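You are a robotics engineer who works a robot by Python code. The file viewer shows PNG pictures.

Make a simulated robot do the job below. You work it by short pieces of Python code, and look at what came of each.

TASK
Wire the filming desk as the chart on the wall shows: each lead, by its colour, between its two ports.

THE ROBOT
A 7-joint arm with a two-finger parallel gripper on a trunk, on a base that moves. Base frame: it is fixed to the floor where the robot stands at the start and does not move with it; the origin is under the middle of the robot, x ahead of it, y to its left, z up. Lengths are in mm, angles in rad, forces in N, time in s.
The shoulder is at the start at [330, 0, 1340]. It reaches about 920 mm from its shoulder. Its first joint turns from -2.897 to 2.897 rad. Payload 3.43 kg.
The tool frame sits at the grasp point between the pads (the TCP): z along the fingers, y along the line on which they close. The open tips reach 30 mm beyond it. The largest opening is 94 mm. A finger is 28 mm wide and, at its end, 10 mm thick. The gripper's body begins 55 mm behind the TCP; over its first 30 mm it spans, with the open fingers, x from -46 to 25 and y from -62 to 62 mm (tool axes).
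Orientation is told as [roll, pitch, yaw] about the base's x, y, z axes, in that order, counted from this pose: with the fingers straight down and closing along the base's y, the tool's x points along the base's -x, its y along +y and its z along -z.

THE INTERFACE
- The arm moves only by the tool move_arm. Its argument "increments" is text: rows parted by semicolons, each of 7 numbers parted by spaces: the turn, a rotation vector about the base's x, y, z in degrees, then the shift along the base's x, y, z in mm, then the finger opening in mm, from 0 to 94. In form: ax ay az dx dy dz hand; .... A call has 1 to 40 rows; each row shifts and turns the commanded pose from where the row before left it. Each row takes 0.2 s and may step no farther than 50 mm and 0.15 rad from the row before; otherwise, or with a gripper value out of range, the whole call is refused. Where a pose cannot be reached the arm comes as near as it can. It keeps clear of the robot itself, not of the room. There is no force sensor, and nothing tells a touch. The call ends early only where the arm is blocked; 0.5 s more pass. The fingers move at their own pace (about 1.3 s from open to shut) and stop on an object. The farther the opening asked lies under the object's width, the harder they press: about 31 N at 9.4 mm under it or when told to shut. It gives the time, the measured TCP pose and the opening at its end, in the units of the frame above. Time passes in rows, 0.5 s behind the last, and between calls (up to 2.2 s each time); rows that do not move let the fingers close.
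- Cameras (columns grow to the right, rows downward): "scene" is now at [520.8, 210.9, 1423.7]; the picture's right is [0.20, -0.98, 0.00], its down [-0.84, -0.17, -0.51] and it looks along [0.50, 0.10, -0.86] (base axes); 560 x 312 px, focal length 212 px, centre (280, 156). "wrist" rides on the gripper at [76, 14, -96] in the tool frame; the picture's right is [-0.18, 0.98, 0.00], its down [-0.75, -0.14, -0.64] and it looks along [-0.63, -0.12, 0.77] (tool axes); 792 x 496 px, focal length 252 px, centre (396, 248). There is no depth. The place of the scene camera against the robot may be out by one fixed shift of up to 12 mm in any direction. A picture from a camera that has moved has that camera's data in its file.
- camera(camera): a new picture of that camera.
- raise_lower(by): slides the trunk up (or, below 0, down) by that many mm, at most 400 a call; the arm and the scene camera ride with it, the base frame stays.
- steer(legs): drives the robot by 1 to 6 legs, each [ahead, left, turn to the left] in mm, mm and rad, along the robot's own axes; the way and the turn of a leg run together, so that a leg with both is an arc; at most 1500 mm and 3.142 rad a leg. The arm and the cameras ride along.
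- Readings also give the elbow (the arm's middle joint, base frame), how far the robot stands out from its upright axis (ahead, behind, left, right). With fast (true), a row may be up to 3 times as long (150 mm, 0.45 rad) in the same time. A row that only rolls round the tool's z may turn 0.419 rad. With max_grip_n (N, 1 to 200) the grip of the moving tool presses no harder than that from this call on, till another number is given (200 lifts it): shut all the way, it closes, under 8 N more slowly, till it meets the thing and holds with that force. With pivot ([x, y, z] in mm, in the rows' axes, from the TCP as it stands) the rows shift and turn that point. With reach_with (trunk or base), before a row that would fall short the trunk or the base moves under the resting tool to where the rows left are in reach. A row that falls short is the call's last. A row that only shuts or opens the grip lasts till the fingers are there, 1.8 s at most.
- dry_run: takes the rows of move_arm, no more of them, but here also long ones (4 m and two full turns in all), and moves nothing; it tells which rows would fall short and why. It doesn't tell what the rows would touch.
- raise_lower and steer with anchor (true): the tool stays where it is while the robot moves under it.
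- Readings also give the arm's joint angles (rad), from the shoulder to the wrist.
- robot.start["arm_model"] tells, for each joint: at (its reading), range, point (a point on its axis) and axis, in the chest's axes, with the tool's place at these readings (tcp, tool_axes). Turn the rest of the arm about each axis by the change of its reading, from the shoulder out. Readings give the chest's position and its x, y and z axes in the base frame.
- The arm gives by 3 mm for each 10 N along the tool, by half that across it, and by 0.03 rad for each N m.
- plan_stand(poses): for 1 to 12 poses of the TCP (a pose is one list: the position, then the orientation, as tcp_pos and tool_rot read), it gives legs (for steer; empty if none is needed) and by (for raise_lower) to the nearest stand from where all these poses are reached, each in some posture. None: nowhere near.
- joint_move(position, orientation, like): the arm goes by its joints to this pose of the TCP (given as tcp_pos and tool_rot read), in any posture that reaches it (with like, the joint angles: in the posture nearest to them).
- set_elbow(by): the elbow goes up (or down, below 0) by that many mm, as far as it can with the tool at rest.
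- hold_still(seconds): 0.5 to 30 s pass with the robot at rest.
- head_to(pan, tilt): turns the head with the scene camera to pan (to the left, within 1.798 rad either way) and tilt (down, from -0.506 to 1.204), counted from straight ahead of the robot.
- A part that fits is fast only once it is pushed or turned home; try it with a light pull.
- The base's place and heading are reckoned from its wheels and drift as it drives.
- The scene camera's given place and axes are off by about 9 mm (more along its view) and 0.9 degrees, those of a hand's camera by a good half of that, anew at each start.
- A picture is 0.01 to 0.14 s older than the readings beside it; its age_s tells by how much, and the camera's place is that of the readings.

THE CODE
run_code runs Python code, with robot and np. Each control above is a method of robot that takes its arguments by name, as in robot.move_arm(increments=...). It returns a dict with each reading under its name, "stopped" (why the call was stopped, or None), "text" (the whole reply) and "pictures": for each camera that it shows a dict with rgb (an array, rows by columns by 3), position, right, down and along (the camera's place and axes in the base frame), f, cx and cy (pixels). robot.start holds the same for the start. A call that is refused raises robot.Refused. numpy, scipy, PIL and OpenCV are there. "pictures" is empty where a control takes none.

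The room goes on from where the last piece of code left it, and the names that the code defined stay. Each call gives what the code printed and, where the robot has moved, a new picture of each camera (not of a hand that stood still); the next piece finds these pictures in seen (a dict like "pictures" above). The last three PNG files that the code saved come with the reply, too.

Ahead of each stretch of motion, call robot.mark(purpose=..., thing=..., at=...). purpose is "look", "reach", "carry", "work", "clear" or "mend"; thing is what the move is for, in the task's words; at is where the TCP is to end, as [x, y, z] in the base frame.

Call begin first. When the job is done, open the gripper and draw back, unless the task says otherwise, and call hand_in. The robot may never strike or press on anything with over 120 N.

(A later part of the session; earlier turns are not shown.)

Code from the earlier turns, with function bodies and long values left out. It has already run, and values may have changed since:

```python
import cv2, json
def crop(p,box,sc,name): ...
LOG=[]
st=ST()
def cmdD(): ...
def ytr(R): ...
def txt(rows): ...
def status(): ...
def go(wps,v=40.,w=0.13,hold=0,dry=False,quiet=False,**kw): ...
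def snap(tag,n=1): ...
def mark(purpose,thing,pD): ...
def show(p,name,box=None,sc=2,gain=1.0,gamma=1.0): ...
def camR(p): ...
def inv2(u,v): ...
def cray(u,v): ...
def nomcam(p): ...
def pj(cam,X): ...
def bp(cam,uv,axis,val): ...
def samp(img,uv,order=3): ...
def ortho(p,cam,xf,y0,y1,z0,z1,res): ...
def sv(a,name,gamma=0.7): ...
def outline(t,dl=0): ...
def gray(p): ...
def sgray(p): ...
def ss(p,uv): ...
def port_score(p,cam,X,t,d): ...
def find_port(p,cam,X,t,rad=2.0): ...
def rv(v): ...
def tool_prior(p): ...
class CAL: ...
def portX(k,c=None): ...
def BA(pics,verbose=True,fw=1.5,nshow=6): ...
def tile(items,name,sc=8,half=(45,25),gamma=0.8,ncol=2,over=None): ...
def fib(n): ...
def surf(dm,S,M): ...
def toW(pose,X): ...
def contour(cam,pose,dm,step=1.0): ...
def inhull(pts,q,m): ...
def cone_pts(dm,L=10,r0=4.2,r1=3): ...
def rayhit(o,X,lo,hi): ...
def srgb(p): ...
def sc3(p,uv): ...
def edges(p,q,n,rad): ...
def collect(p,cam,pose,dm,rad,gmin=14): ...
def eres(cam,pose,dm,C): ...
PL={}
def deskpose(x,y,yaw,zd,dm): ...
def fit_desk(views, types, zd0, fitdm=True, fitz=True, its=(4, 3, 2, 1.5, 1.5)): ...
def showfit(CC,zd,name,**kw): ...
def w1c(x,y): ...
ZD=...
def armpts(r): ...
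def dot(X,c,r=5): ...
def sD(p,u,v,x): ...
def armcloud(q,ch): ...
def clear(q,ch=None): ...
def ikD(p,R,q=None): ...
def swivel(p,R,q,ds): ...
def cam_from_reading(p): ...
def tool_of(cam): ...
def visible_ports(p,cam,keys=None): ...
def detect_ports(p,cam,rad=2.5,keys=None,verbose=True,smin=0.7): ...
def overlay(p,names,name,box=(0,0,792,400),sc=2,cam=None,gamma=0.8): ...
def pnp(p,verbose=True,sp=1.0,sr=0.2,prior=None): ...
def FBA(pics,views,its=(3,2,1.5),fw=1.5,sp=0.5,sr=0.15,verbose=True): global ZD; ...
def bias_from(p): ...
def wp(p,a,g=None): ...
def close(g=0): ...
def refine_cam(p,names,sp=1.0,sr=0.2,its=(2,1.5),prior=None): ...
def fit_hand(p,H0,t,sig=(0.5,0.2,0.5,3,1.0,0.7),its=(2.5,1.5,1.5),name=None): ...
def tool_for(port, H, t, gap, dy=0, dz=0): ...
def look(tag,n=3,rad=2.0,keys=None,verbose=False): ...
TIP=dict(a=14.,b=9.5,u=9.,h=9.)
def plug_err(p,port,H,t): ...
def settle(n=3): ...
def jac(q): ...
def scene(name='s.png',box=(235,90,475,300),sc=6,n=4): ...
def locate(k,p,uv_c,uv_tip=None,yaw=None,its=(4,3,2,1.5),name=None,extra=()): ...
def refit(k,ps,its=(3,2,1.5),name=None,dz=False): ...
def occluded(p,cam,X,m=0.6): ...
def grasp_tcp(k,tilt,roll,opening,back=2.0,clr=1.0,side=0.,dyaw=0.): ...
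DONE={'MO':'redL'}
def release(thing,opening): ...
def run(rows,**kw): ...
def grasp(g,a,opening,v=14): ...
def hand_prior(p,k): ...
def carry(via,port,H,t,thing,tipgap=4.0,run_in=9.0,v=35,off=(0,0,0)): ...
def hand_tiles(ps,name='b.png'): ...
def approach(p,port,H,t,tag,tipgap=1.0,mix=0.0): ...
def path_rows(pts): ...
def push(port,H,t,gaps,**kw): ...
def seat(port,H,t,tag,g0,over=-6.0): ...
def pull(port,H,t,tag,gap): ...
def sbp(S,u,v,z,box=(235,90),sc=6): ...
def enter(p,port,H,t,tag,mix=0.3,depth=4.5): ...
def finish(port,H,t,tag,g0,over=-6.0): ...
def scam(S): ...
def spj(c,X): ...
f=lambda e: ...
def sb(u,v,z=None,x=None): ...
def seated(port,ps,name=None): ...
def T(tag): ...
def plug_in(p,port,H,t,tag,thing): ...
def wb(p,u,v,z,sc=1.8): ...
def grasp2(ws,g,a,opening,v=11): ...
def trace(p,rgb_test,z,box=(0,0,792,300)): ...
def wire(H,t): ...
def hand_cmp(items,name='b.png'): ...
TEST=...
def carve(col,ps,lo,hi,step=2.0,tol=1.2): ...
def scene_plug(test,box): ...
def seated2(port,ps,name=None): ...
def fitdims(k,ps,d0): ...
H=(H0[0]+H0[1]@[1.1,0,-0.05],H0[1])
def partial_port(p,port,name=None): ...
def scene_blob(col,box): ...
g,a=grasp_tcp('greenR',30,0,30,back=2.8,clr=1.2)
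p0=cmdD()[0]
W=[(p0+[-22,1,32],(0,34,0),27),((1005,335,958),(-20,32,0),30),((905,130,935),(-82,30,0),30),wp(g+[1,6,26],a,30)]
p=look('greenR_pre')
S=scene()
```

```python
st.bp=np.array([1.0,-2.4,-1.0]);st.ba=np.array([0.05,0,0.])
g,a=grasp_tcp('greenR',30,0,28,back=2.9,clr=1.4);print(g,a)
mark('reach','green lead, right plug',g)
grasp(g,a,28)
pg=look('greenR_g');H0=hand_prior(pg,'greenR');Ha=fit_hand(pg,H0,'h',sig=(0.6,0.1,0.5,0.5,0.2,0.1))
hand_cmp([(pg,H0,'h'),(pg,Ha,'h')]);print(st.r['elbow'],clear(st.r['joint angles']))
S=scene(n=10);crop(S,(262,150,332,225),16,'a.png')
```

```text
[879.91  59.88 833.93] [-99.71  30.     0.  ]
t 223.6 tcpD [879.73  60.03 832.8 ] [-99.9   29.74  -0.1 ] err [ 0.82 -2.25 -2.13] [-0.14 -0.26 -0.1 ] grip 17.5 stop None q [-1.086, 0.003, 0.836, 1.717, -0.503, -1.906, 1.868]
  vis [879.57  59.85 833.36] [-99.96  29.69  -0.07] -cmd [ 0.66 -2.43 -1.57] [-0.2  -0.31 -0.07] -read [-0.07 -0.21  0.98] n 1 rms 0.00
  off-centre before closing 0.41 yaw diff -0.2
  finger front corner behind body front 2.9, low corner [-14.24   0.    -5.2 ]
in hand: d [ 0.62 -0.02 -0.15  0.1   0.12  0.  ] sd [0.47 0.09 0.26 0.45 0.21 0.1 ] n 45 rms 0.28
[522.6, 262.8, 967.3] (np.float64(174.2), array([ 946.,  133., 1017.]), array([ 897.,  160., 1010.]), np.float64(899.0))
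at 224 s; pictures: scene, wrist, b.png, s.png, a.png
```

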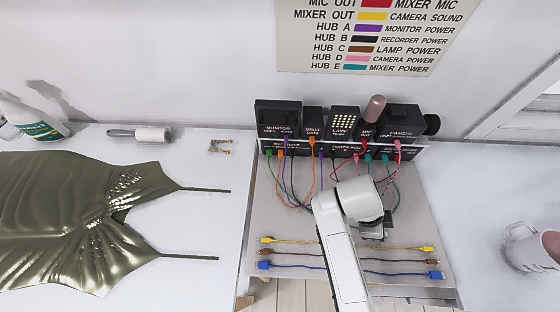

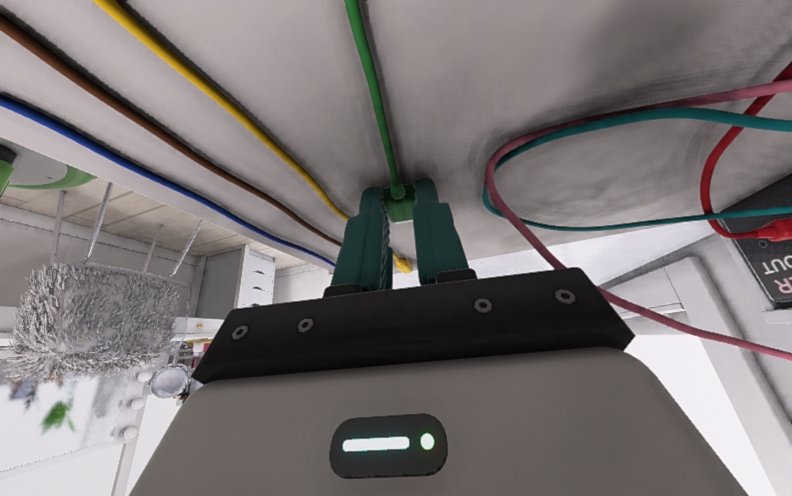

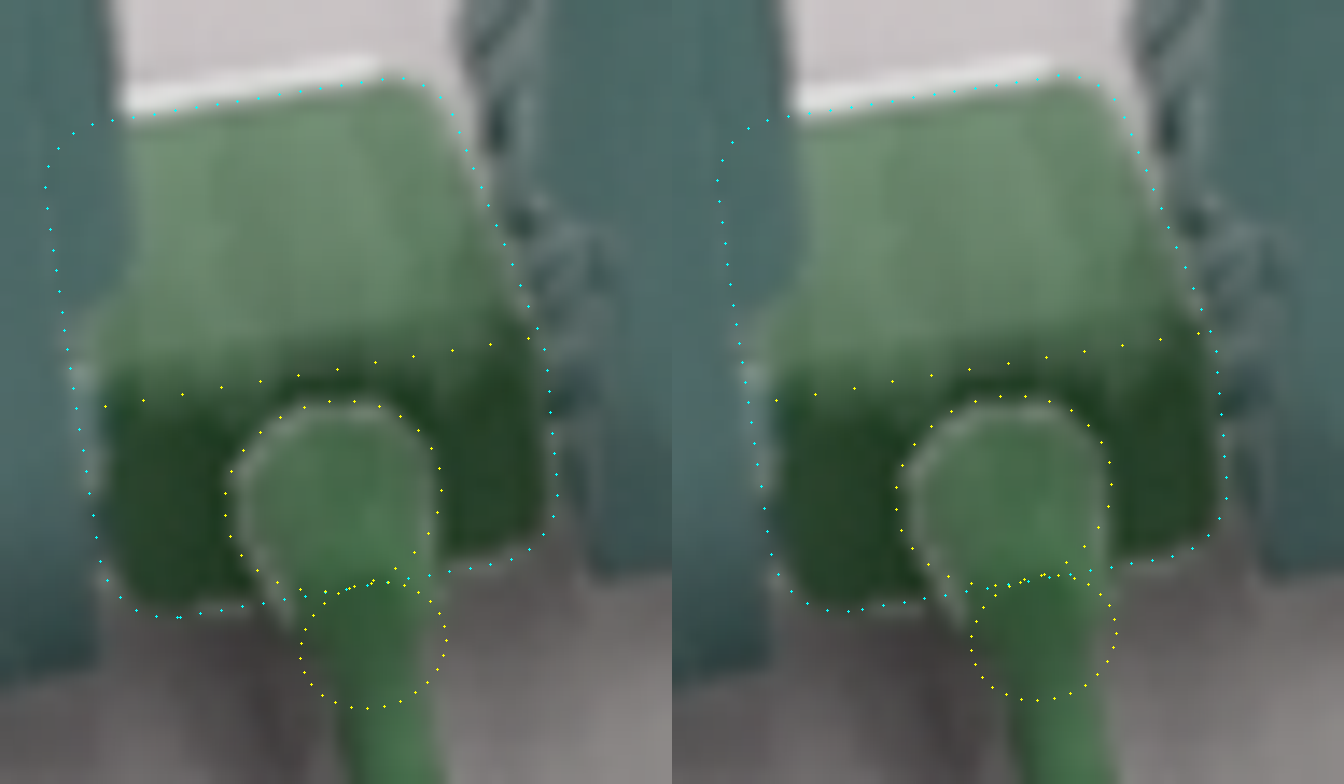

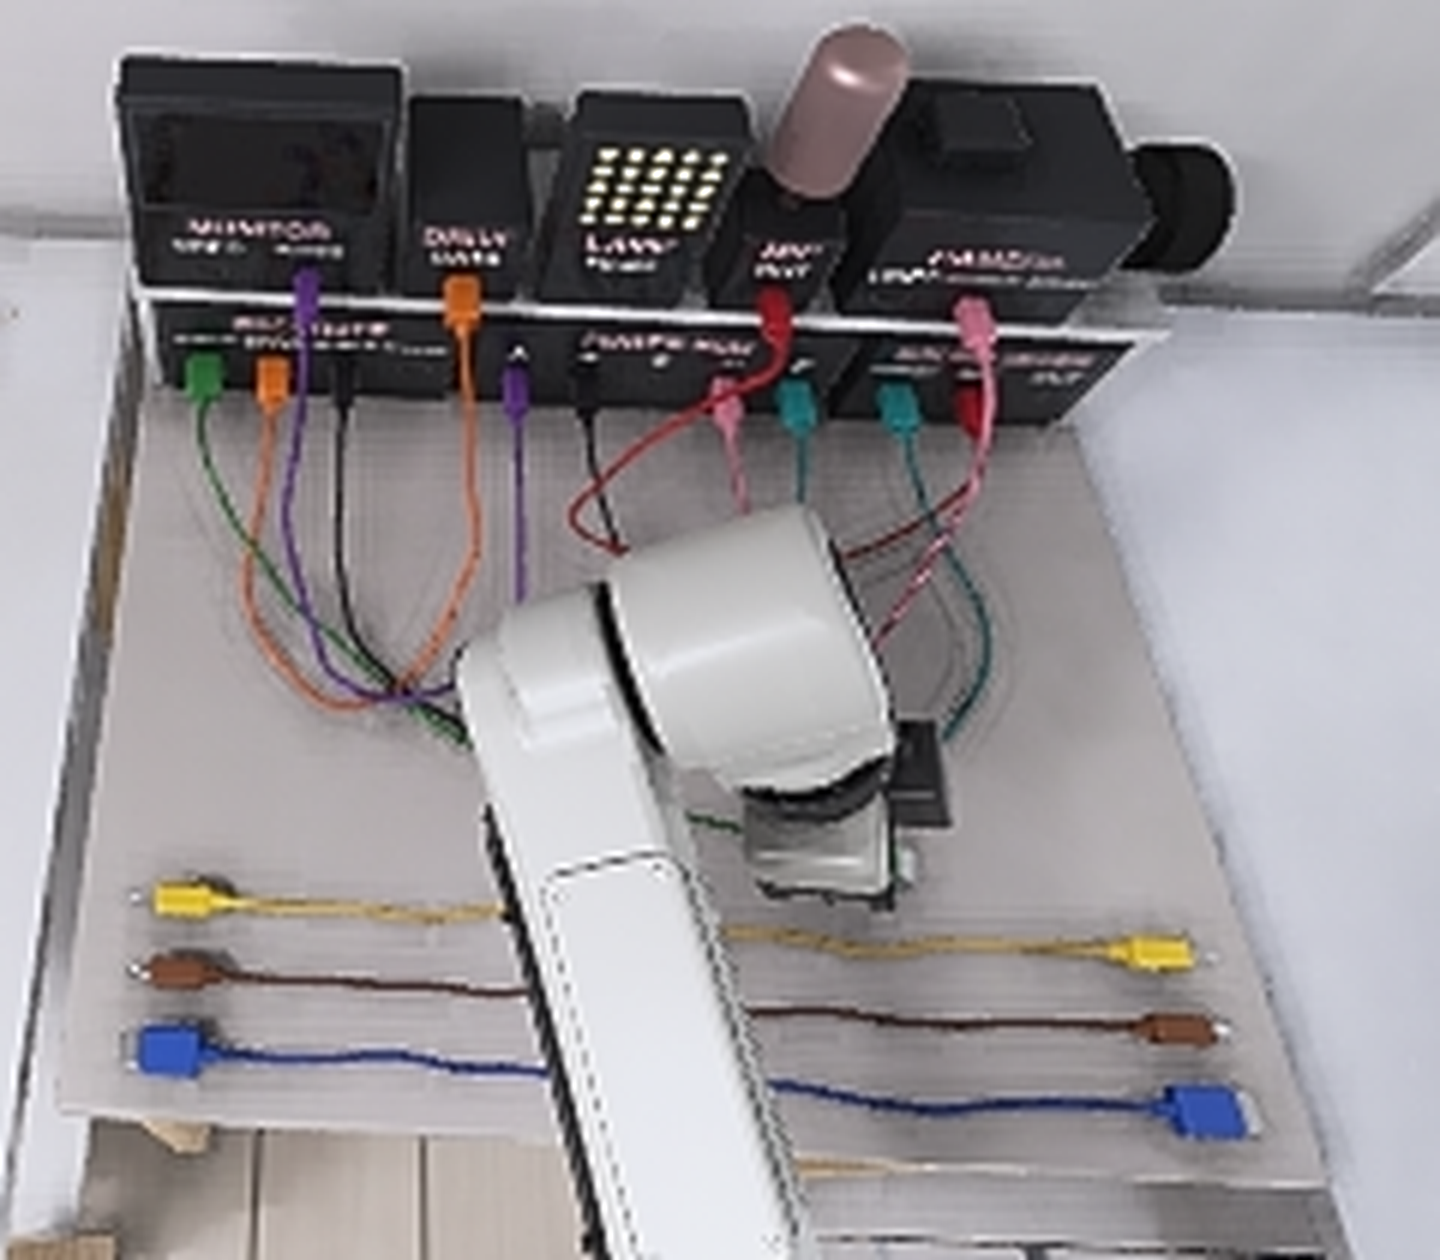

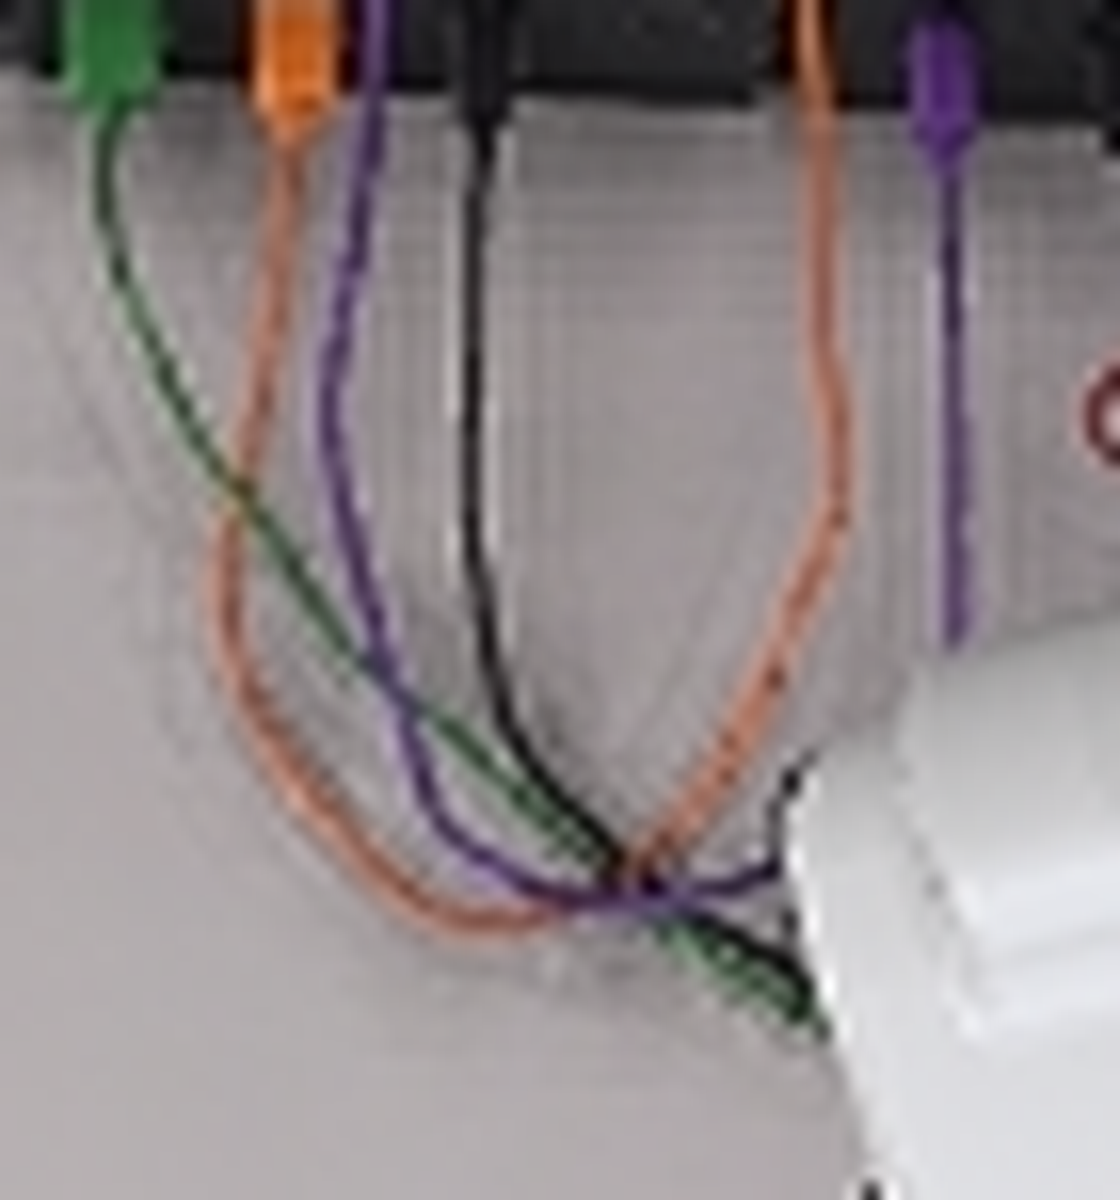

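```python
H=(H0[0]+H0[1]@[0.45,0,-0.05],H0[1])
st.bp=np.array([1.2,-1.9,-1.0]);st.ba=np.array([0,-0.15,0])
via=[((880,85,876),(-96,30,0),0),((912,190,938),(-60,30,0),0),((982,310,964),(-18,30,0),0),((1036,361,950),(-2,30,0),0)]
h1,a1=tool_for('MV',H,'h',TIP['h']+3.5);print(h1,a1)
go(via+[(h1,a1,0)],v=35,dry=True)
carry(via,'MV',H,'h','green lead, right plug to MONITOR VIDEO',tipgap=3.5,run_in=7,v=32)
p=look('MV_pre');plug_err(p,'MV',H,'h');partial_port(p,'MV');hand_cmp([(pg,H,'h'),(p,H,'h')]);show(p,'a.png',None,1.8,gamma=0.8);S=scene()
print(st.r['elbow'],clear(st.r['joint angles']))
```

```text
[1075.29  365.14  944.29] [ 0.13 29.69  0.  ]
17 every row is in reach
rows 21
t 228.2 tcpD [1075.45  365.24  943.3 ] [ 0.17 29.91 -0.05] err [ 1.36 -1.81 -1.99] [ 0.03  0.07 -0.05] grip 17.7 stop None q [-1.033, 0.529, 0.616, 1.482, -0.497, -1.421, 0.354]
  vis [1075.12  364.52  943.97] [ 0.13 29.9  -0.05] -cmd [ 1.03 -2.52 -1.32] [ 0.    0.06 -0.05] -read [-0.   -0.25  0.31] n 2 rms 0.00
  MV: tip [-3.57 -0.64 -0.18] gap 12.57 yaw 0.00 pitch 0.21 roll -0.05
  rim seen at dy 0.40 dz -0.35 3.51 3.41
[572.8, 441.5, 1034.4] (np.float64(55.4), array([1065.,  365., 1058.]), array([ 973.,  364., 1121.]), np.float64(1010.0))
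at 228 s; pictures: scene, wrist, b.png, a.png, s.png
```

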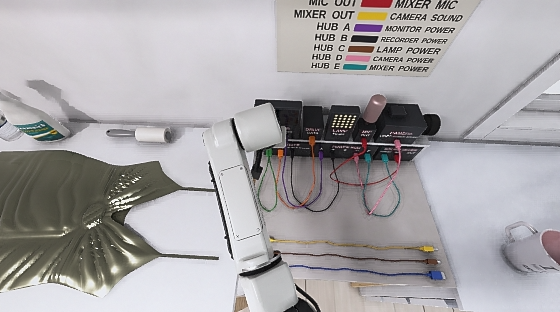

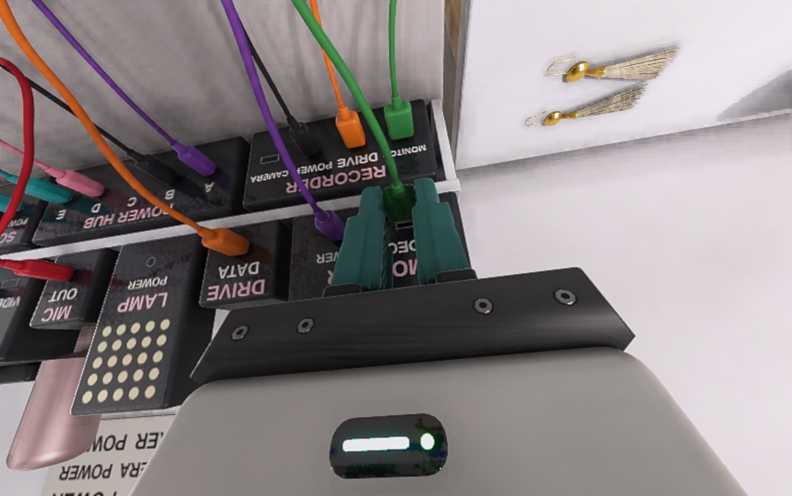

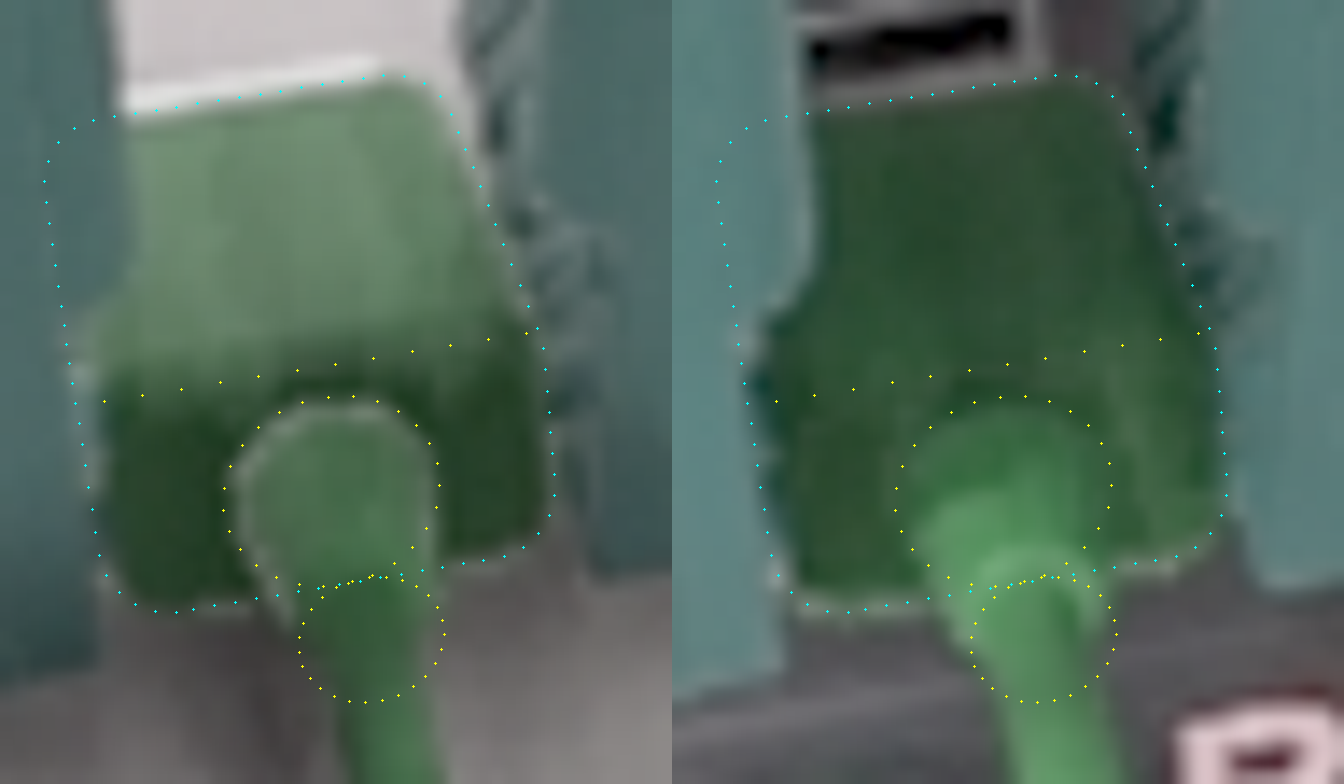

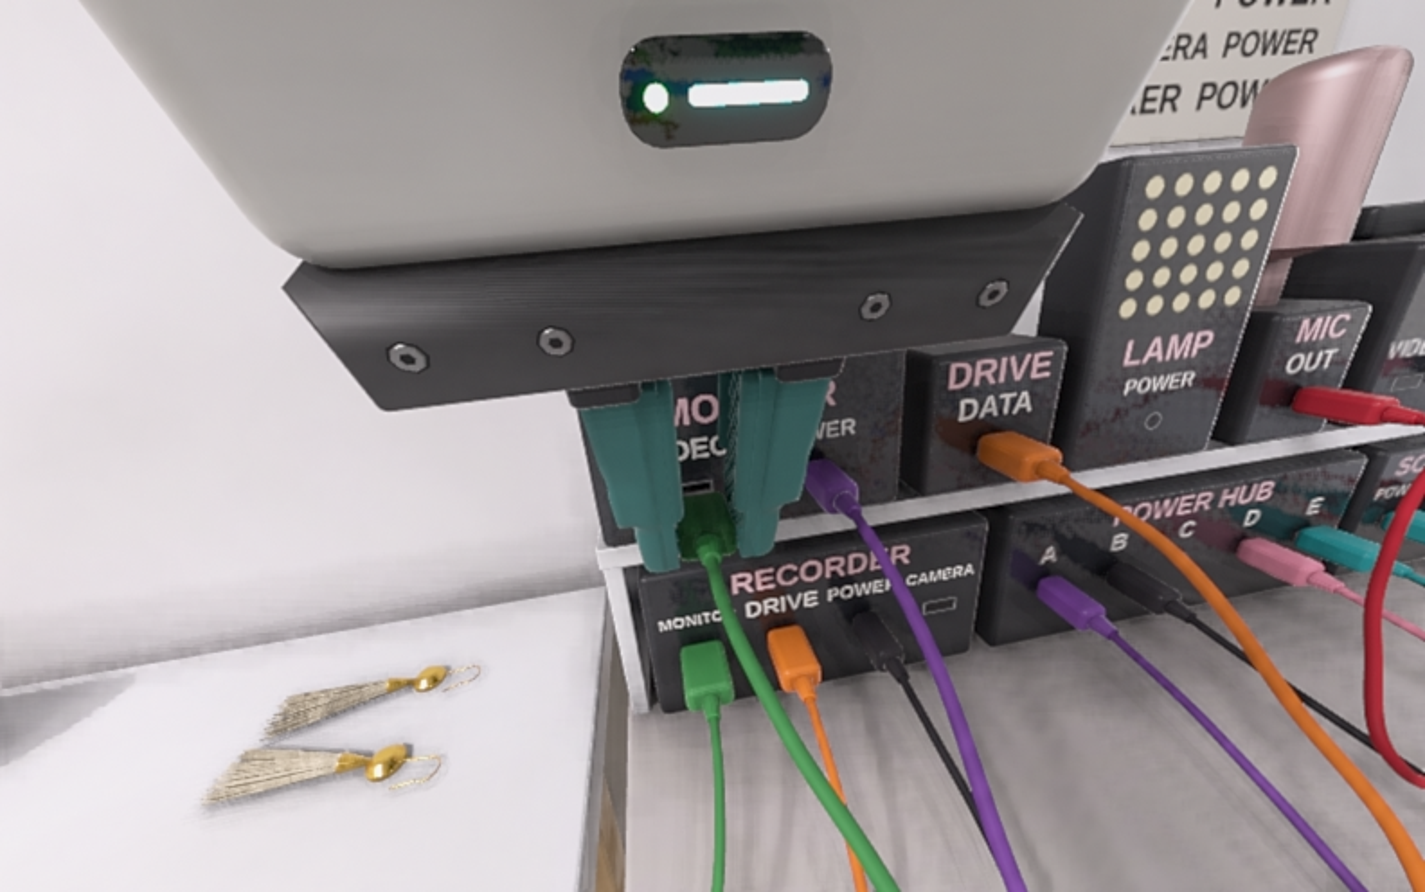

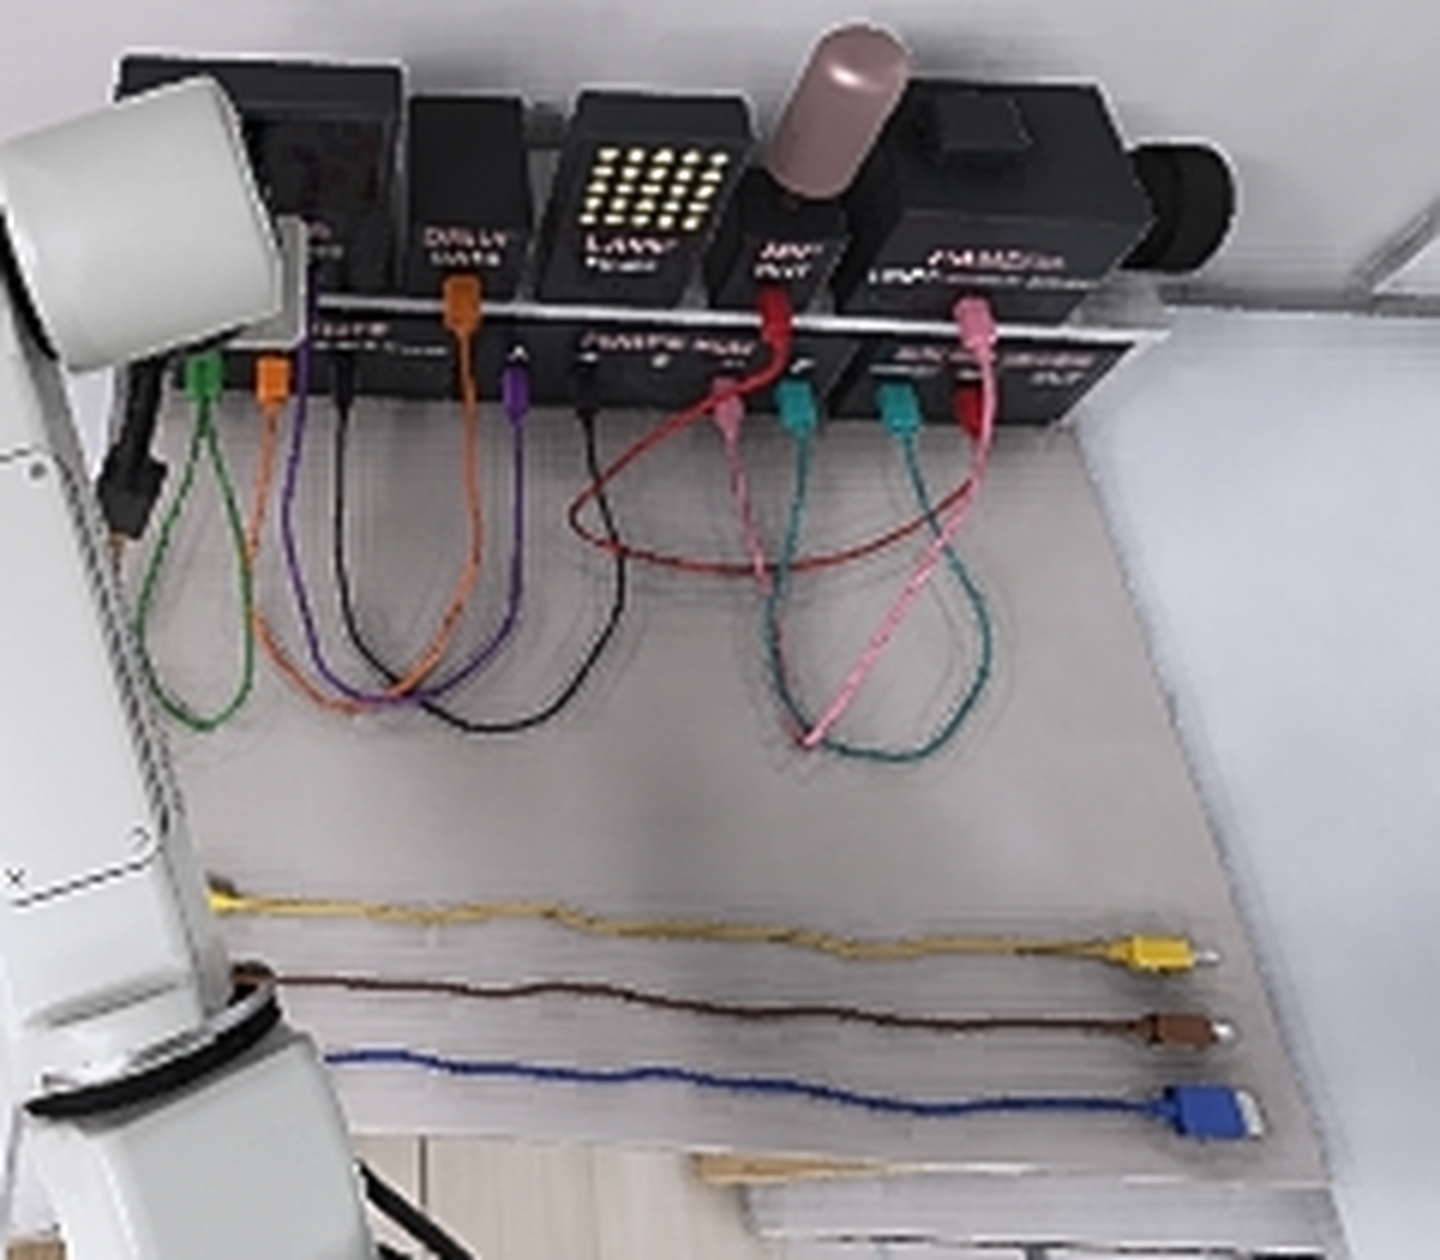

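```python
for k in('RM','HA','RD','DD'): seated2(k,[p])
plug_in(p,'MV',H,'h','MV','green lead, right plug into MONITOR VIDEO')
```

```text
RM dx 0.53 [ 0.53 -0.01  0.   -0.46  4.14 -0.09  0.62] [(104, 0.17)]
HA dx 0.24 [ 0.24 -0.05  0.06 -0.68  0.06 -0.53  0.4 ] [(90, 0.12)]
RD dx 0.09 [ 0.04  0.29 -0.02  0.85  0.    0.15  0.47] [(95, 0.13)]
DD dx 0.67 [ 0.67  0.05 -0.11  0.48  0.51  0.11  0.5 ] [(102, 0.18)]
  MV: tip [-3.57 -0.64 -0.18] gap 12.57 yaw 0.00 pitch 0.21 roll -0.05
  MV: tip [-3.57 -0.64 -0.18] gap 12.57 yaw 0.00 pitch 0.21 roll -0.05
t 229.5 tcpD [1082.46  365.32  944.5 ] [ 0.2  29.16 -0.1 ] err [ 0.25 -2.17 -1.02] [ 0.07 -0.53 -0.13] grip 17.7 stop None q [-1.011, 0.553, 0.609, 1.447, -0.501, -1.421, 0.344]
  vis [1082.11  365.22  944.63] [ 0.18 29.19 -0.12] -cmd [-0.11 -2.27 -0.89] [ 0.05 -0.51 -0.16] -read [-0.39 -0.58 -0.23] n 2 rms 0.00
  MV: tip [ 3.07  0.04 -0.01] gap 5.93 yaw 0.05 pitch -0.50 roll -0.12
t 230.6 tcpD [1090.07  365.78  944.4 ] [ 0.2  28.53 -0.3 ] err [-2.64 -1.74 -1.12] [ 0.07 -1.16 -0.34] grip 17.7 stop None q [-0.988, 0.576, 0.604, 1.412, -0.501, -1.417, 0.333]
  vis [1089.37  365.58  944.76] [ 0.24 28.52 -0.3 ] -cmd [-3.35 -1.93 -0.76] [ 0.11 -1.17 -0.33] -read [-0.24 -0.17  0.17] n 2 rms 0.01
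  MV: tip [10.    0.33 -0.33] gap -1.00 yaw 0.10 pitch -1.17 roll -0.30
t 231.3 tcpD [1089.64  365.68  943.9 ] [ 0.25 29.56  0.  ] err [ 3.62 -1.82 -1.62] [ 0.12 -0.13 -0.03] grip 17.7 stop None q [-0.997, 0.562, 0.604, 1.428, -0.499, -1.403, 0.342]
  vis [1088.58  365.39  944.15] [ 0.26 29.56 -0.02] -cmd [ 2.56 -2.11 -1.37] [ 0.13 -0.13 -0.05] -read [-0.11 -0.04  0.49] n 2 rms 0.01
  MV: tip [ 9.73  0.3  -0.23] gap -0.73 yaw 0.13 pitch -0.12 roll -0.02
at 231 s; pictures: scene, wrist, b.png
```

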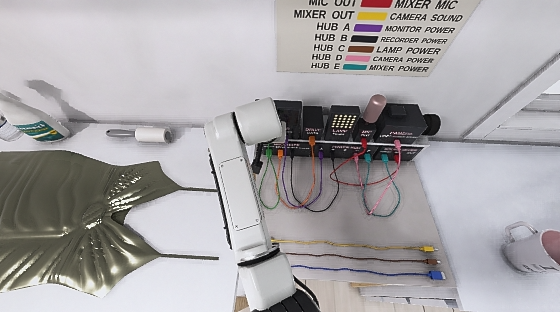

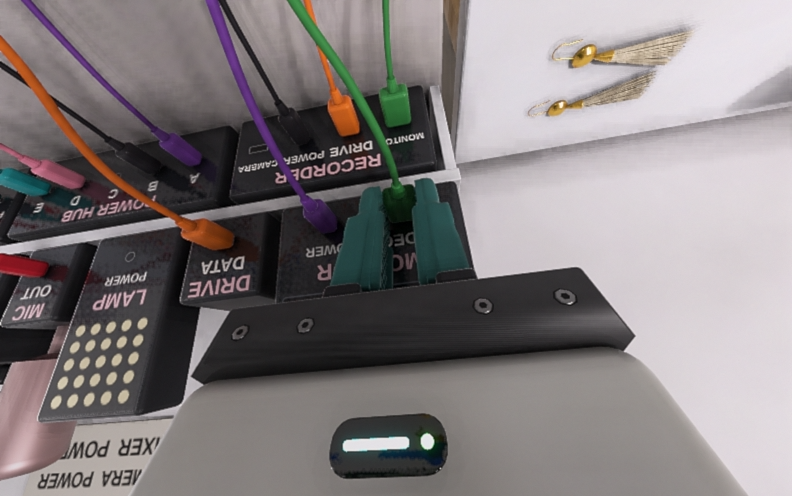

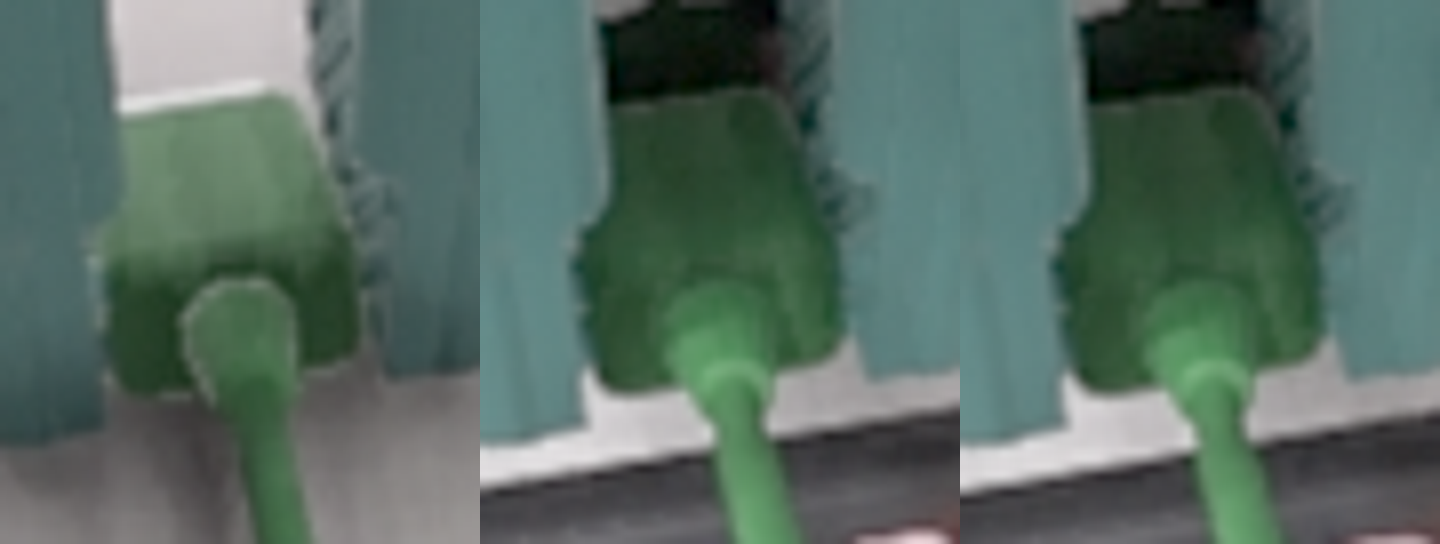

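```python
DONE['MV']=dict(H=H)
PL['yellowR']=np.array([841.2,-79.0,-89.5])
st.bp=np.array([0.5,-3.0,-0.8]);st.ba=np.array([0,-0.1,0])
g,a=grasp_tcp('yellowR',30,0,22,back=2.8,clr=1.2);print(g,a)
p0=cmdD()[0]
W=[(p0+[-20,0,28],(0,30,0),27),((1000,300,985),(-14,30,0),24),((875,30,935),(-72,30,0),22),wp(g+[0,6,26],a,22)]
go(W,v=45,dry=True)
release('green lead, right plug',27)
mark('reach','yellow lead, right plug',g)
go(W,v=44,hold=1)
p=look('yellowR_pre');refit('yellowR',[p],its=(3,2,1.5,1.5),name='b.png');refit('brownR',[p],its=(2,1.5));show(p,'a.png',None,1.8,gamma=0.8);S=scene()
print(st.r['elbow'],clear(st.r['joint angles']))
```

```text
[841.05 -62.08 833.73] [-89.5  30.    0. ]
15 every row is in reach
t 232.4 tcpD [1088.23  365.81  945.2 ] [ 0.25 29.62  0.  ] err [ 2.21 -1.7  -0.32] [ 0.12 -0.07 -0.03] grip 26.4 stop None q [-0.998, 0.56, 0.604, 1.431, -0.499, -1.403, 0.344]
t 235.8 tcpD [843.2  -53.81 860.4 ] [-89.22  30.08   0.05] err [ 2.65 -0.74 -0.13] [ 0.28 -0.02  0.05] grip 21.7 stop None q [-1.019, -0.279, 0.867, 1.96, -0.318, -1.843, 1.642]
  vis [842.8  -54.16 860.62] [-89.28  29.99   0.02] -cmd [ 2.25 -1.08  0.09] [ 0.22 -0.11  0.02] -read [0. 0. 0.] n 0 rms nan
   yellowR [840.81 -77.8  -88.44   0.  ] [(82, 0.31)]
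   brownR [810.32 -78.17 -88.33  -0.  ] [(46, 0.2)]
[487.7, 157.8, 979.9] (np.float64(229.9), array([890.,  -1., 954.]), array([ 841.,   49., 1041.]), np.float64(923.0))
at 236 s; pictures: scene, wrist, b.png, a.png, s.png
```

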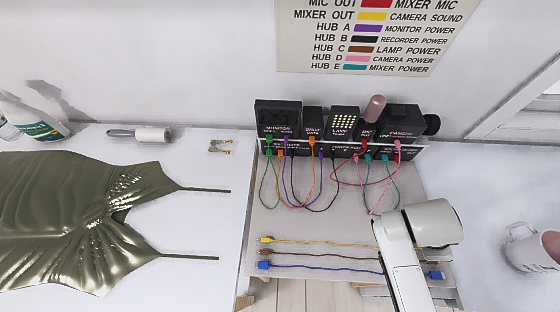

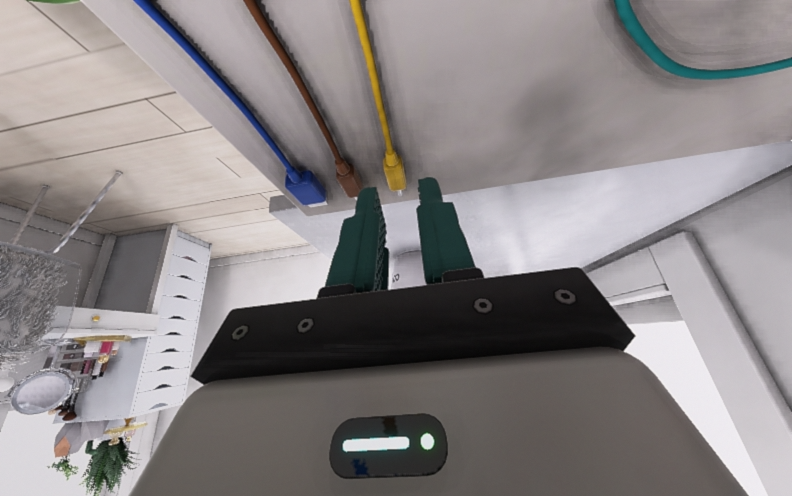

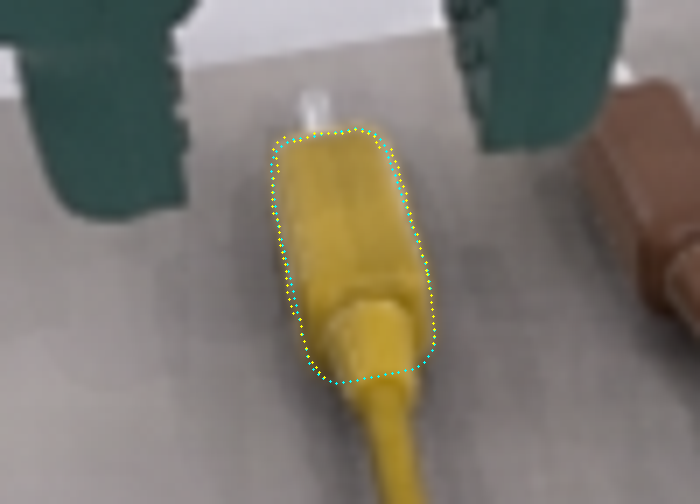

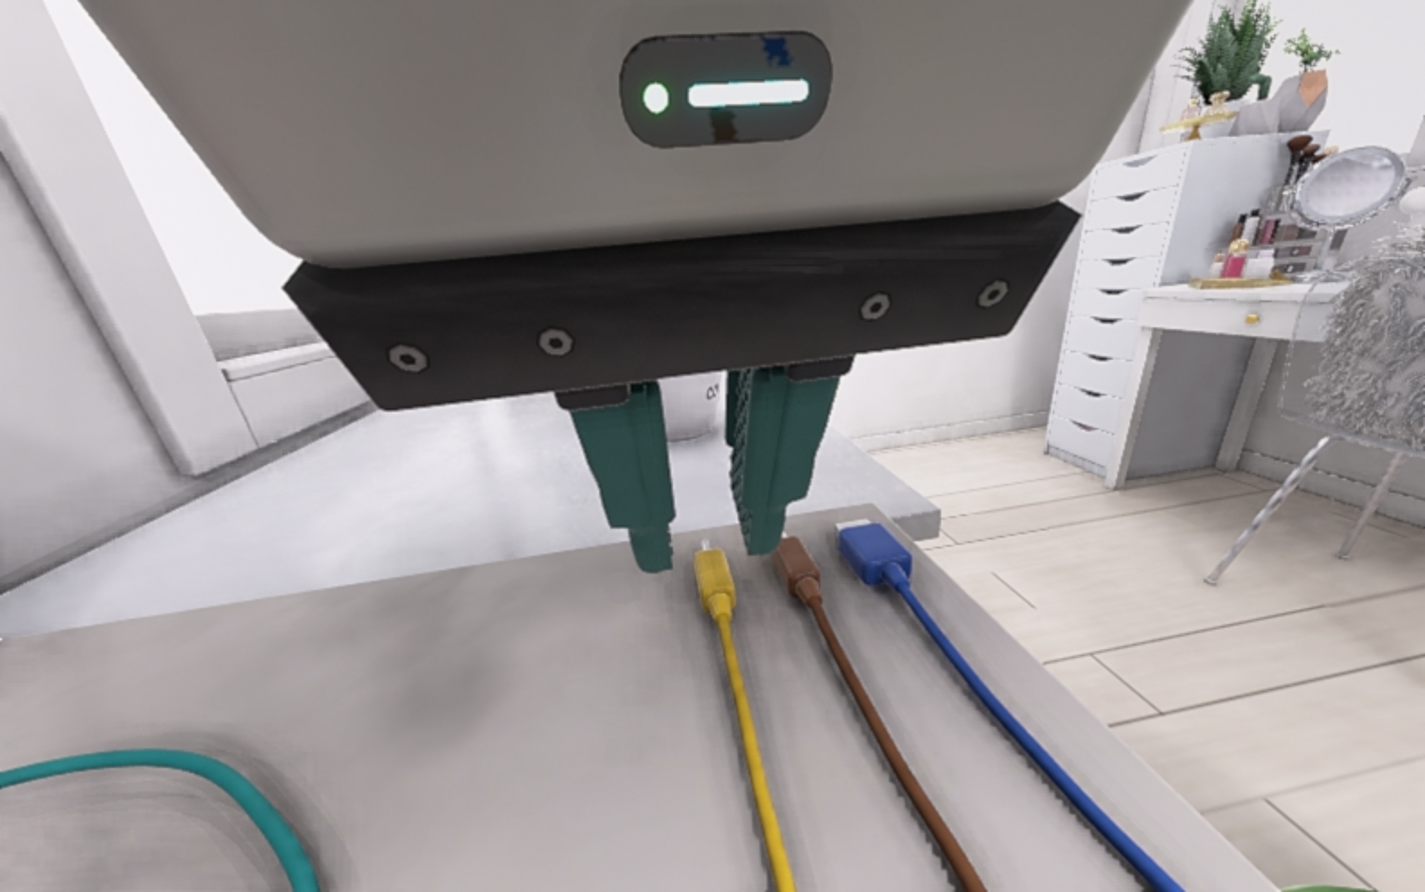

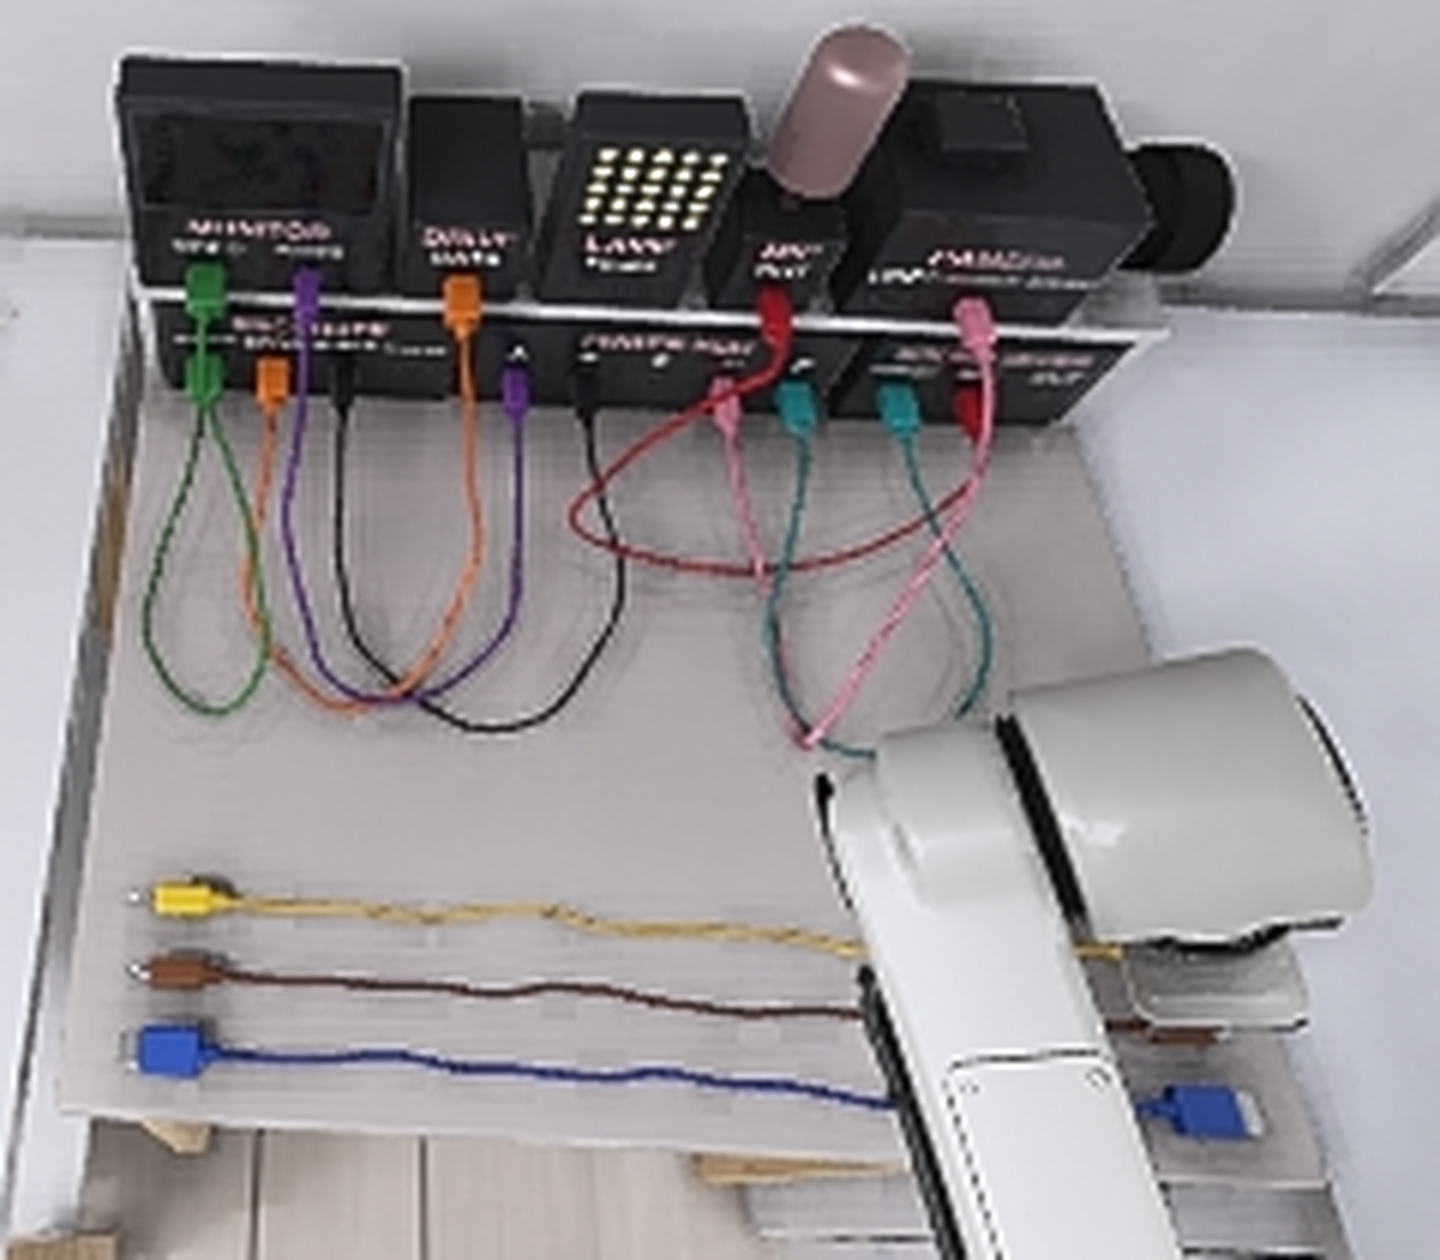

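```python
PL['yellowR'][2]=-89.0
st.bp=np.array([1.3,-1.9,-0.4]);st.ba=np.array([0.05,-0.1,0.])
g,a=grasp_tcp('yellowR',30,0,21,back=3.0,clr=1.3);print(g,a)
mark('reach','yellow lead, right plug',g)
grasp(g,a,21)
pg=look('yellowR_g');H0=hand_prior(pg,'yellowR');Ha=fit_hand(pg,H0,'a',sig=(0.6,0.1,0.5,0.5,0.2,0.1))
hand_cmp([(pg,H0,'a'),(pg,Ha,'a')]);print(st.r['elbow'],clear(st.r['joint angles']))
```

```text
[840.51 -60.67 833.83] [-89.  30.   0.]
t 237.5 tcpD [840.37 -60.13 834.4 ] [-89.19  30.08   0.  ] err [ 1.16 -1.36  0.17] [-0.14 -0.02  0.  ] grip 10.8 stop None q [-0.991, -0.3, 0.834, 1.894, -0.302, -1.766, 1.677]
  vis [840.58 -60.5  834.73] [-89.23  30.04  -0.04] -cmd [ 1.37 -1.73  0.5 ] [-0.18 -0.06 -0.04] -read [0. 0. 0.] n 0 rms nan
  off-centre before closing -0.01 yaw diff -0.2
  finger front corner behind body front 3.2, low corner [-14.39   0.    -3.8 ]
in hand: d [-0.27 -0.21  0.59  0.24 -0.02 -0.03] sd [0.55 0.14 0.3  0.54 0.2  0.1 ] n 20 rms 0.43
[485.2, 152.5, 978.4] (np.float64(232.4), array([888.,  -8., 927.]), array([ 839.,   41., 1014.]), np.float64(903.0))
at 238 s; pictures: scene, wrist, b.png
```

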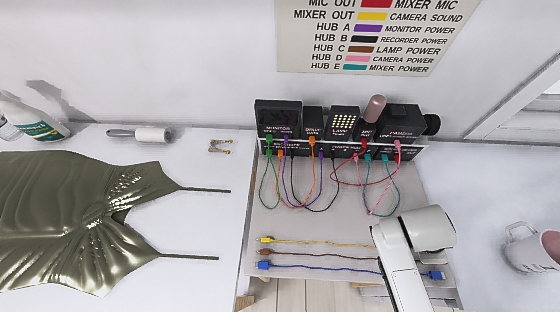

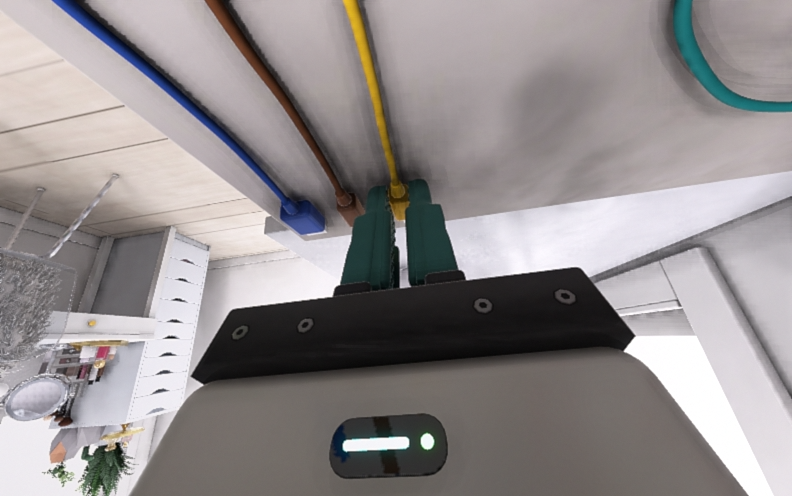

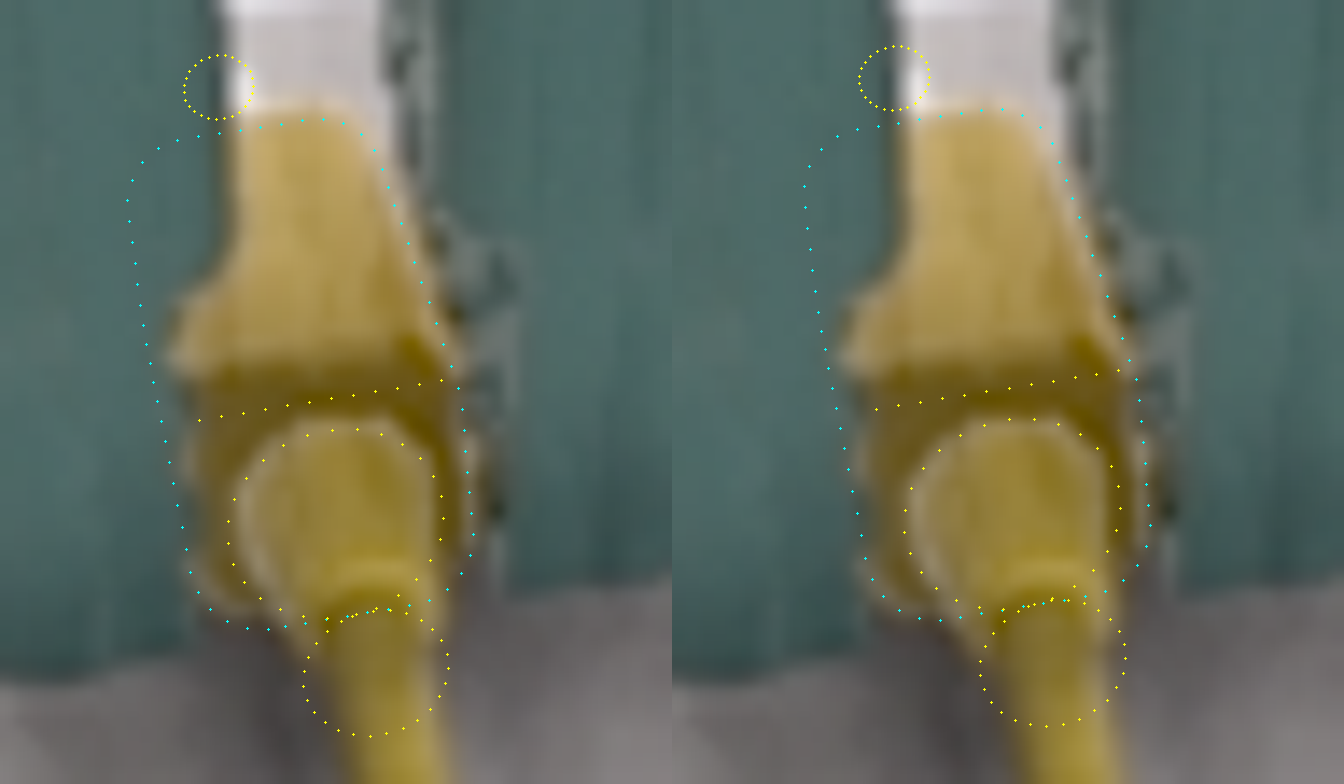

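```python
H=(H0[0]+H0[1]@[0.3,0,0.65],H0[1])
st.bp=np.array([1.0,-1.7,-0.9]);st.ba=np.array([0,-0.15,0])
via=[((850,-68,868),(-85,30,0),0),((930,-90,895),(-45,30,0),0),((1010,-90,884),(-7,30,0),0)]
h1,a1=tool_for('XO',H,'a',TIP['a']+3.5);print(h1,a1)
go(via+[(h1,a1,0)],v=35,dry=True)
carry(via,'XO',H,'a','yellow lead, right plug to MIXER OUT',tipgap=3.5,run_in=7,v=26)
p=look('XO_pre');plug_err(p,'XO',H,'a');hand_cmp([(pg,H,'a'),(p,H,'a')]);show(p,'a.png',None,1.8,gamma=0.8);S=scene()
print(st.r['elbow'],clear(st.r['joint angles']),p['obs'].keys())
```

```text
[1071.13  -88.1   866.  ] [ 0.13 30.04  0.  ]
15 every row is in reach
rows 20
t 241.6 tcpD [1073.09  -88.95  862.9 ] [ 0.25 29.91 -0.1 ] err [ 2.97 -2.55 -4.  ] [ 0.12 -0.28 -0.1 ] grip 10.6 stop None q [-1.833, -0.782, 1.468, 1.595, 0.576, -1.03, 0.407]
  vis [1073.27  -88.57  864.62] [ 0.23 29.93 -0.12] -cmd [ 3.15 -2.17 -2.28] [ 0.1  -0.27 -0.12] -read [-0.12  0.24  0.39] n 1 rms 0.00
  XO: tip [-1.41 -0.46 -1.47] gap 15.41 yaw 0.10 pitch -0.12 roll -0.12
[641.4, 30.6, 1072.7] (np.float64(58.0), array([1062.,  -88.,  982.]), array([ 971.,  -88., 1044.]), np.float64(934.0)) dict_keys(['HC'])
at 242 s; pictures: scene, wrist, b.png, a.png, s.png
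```

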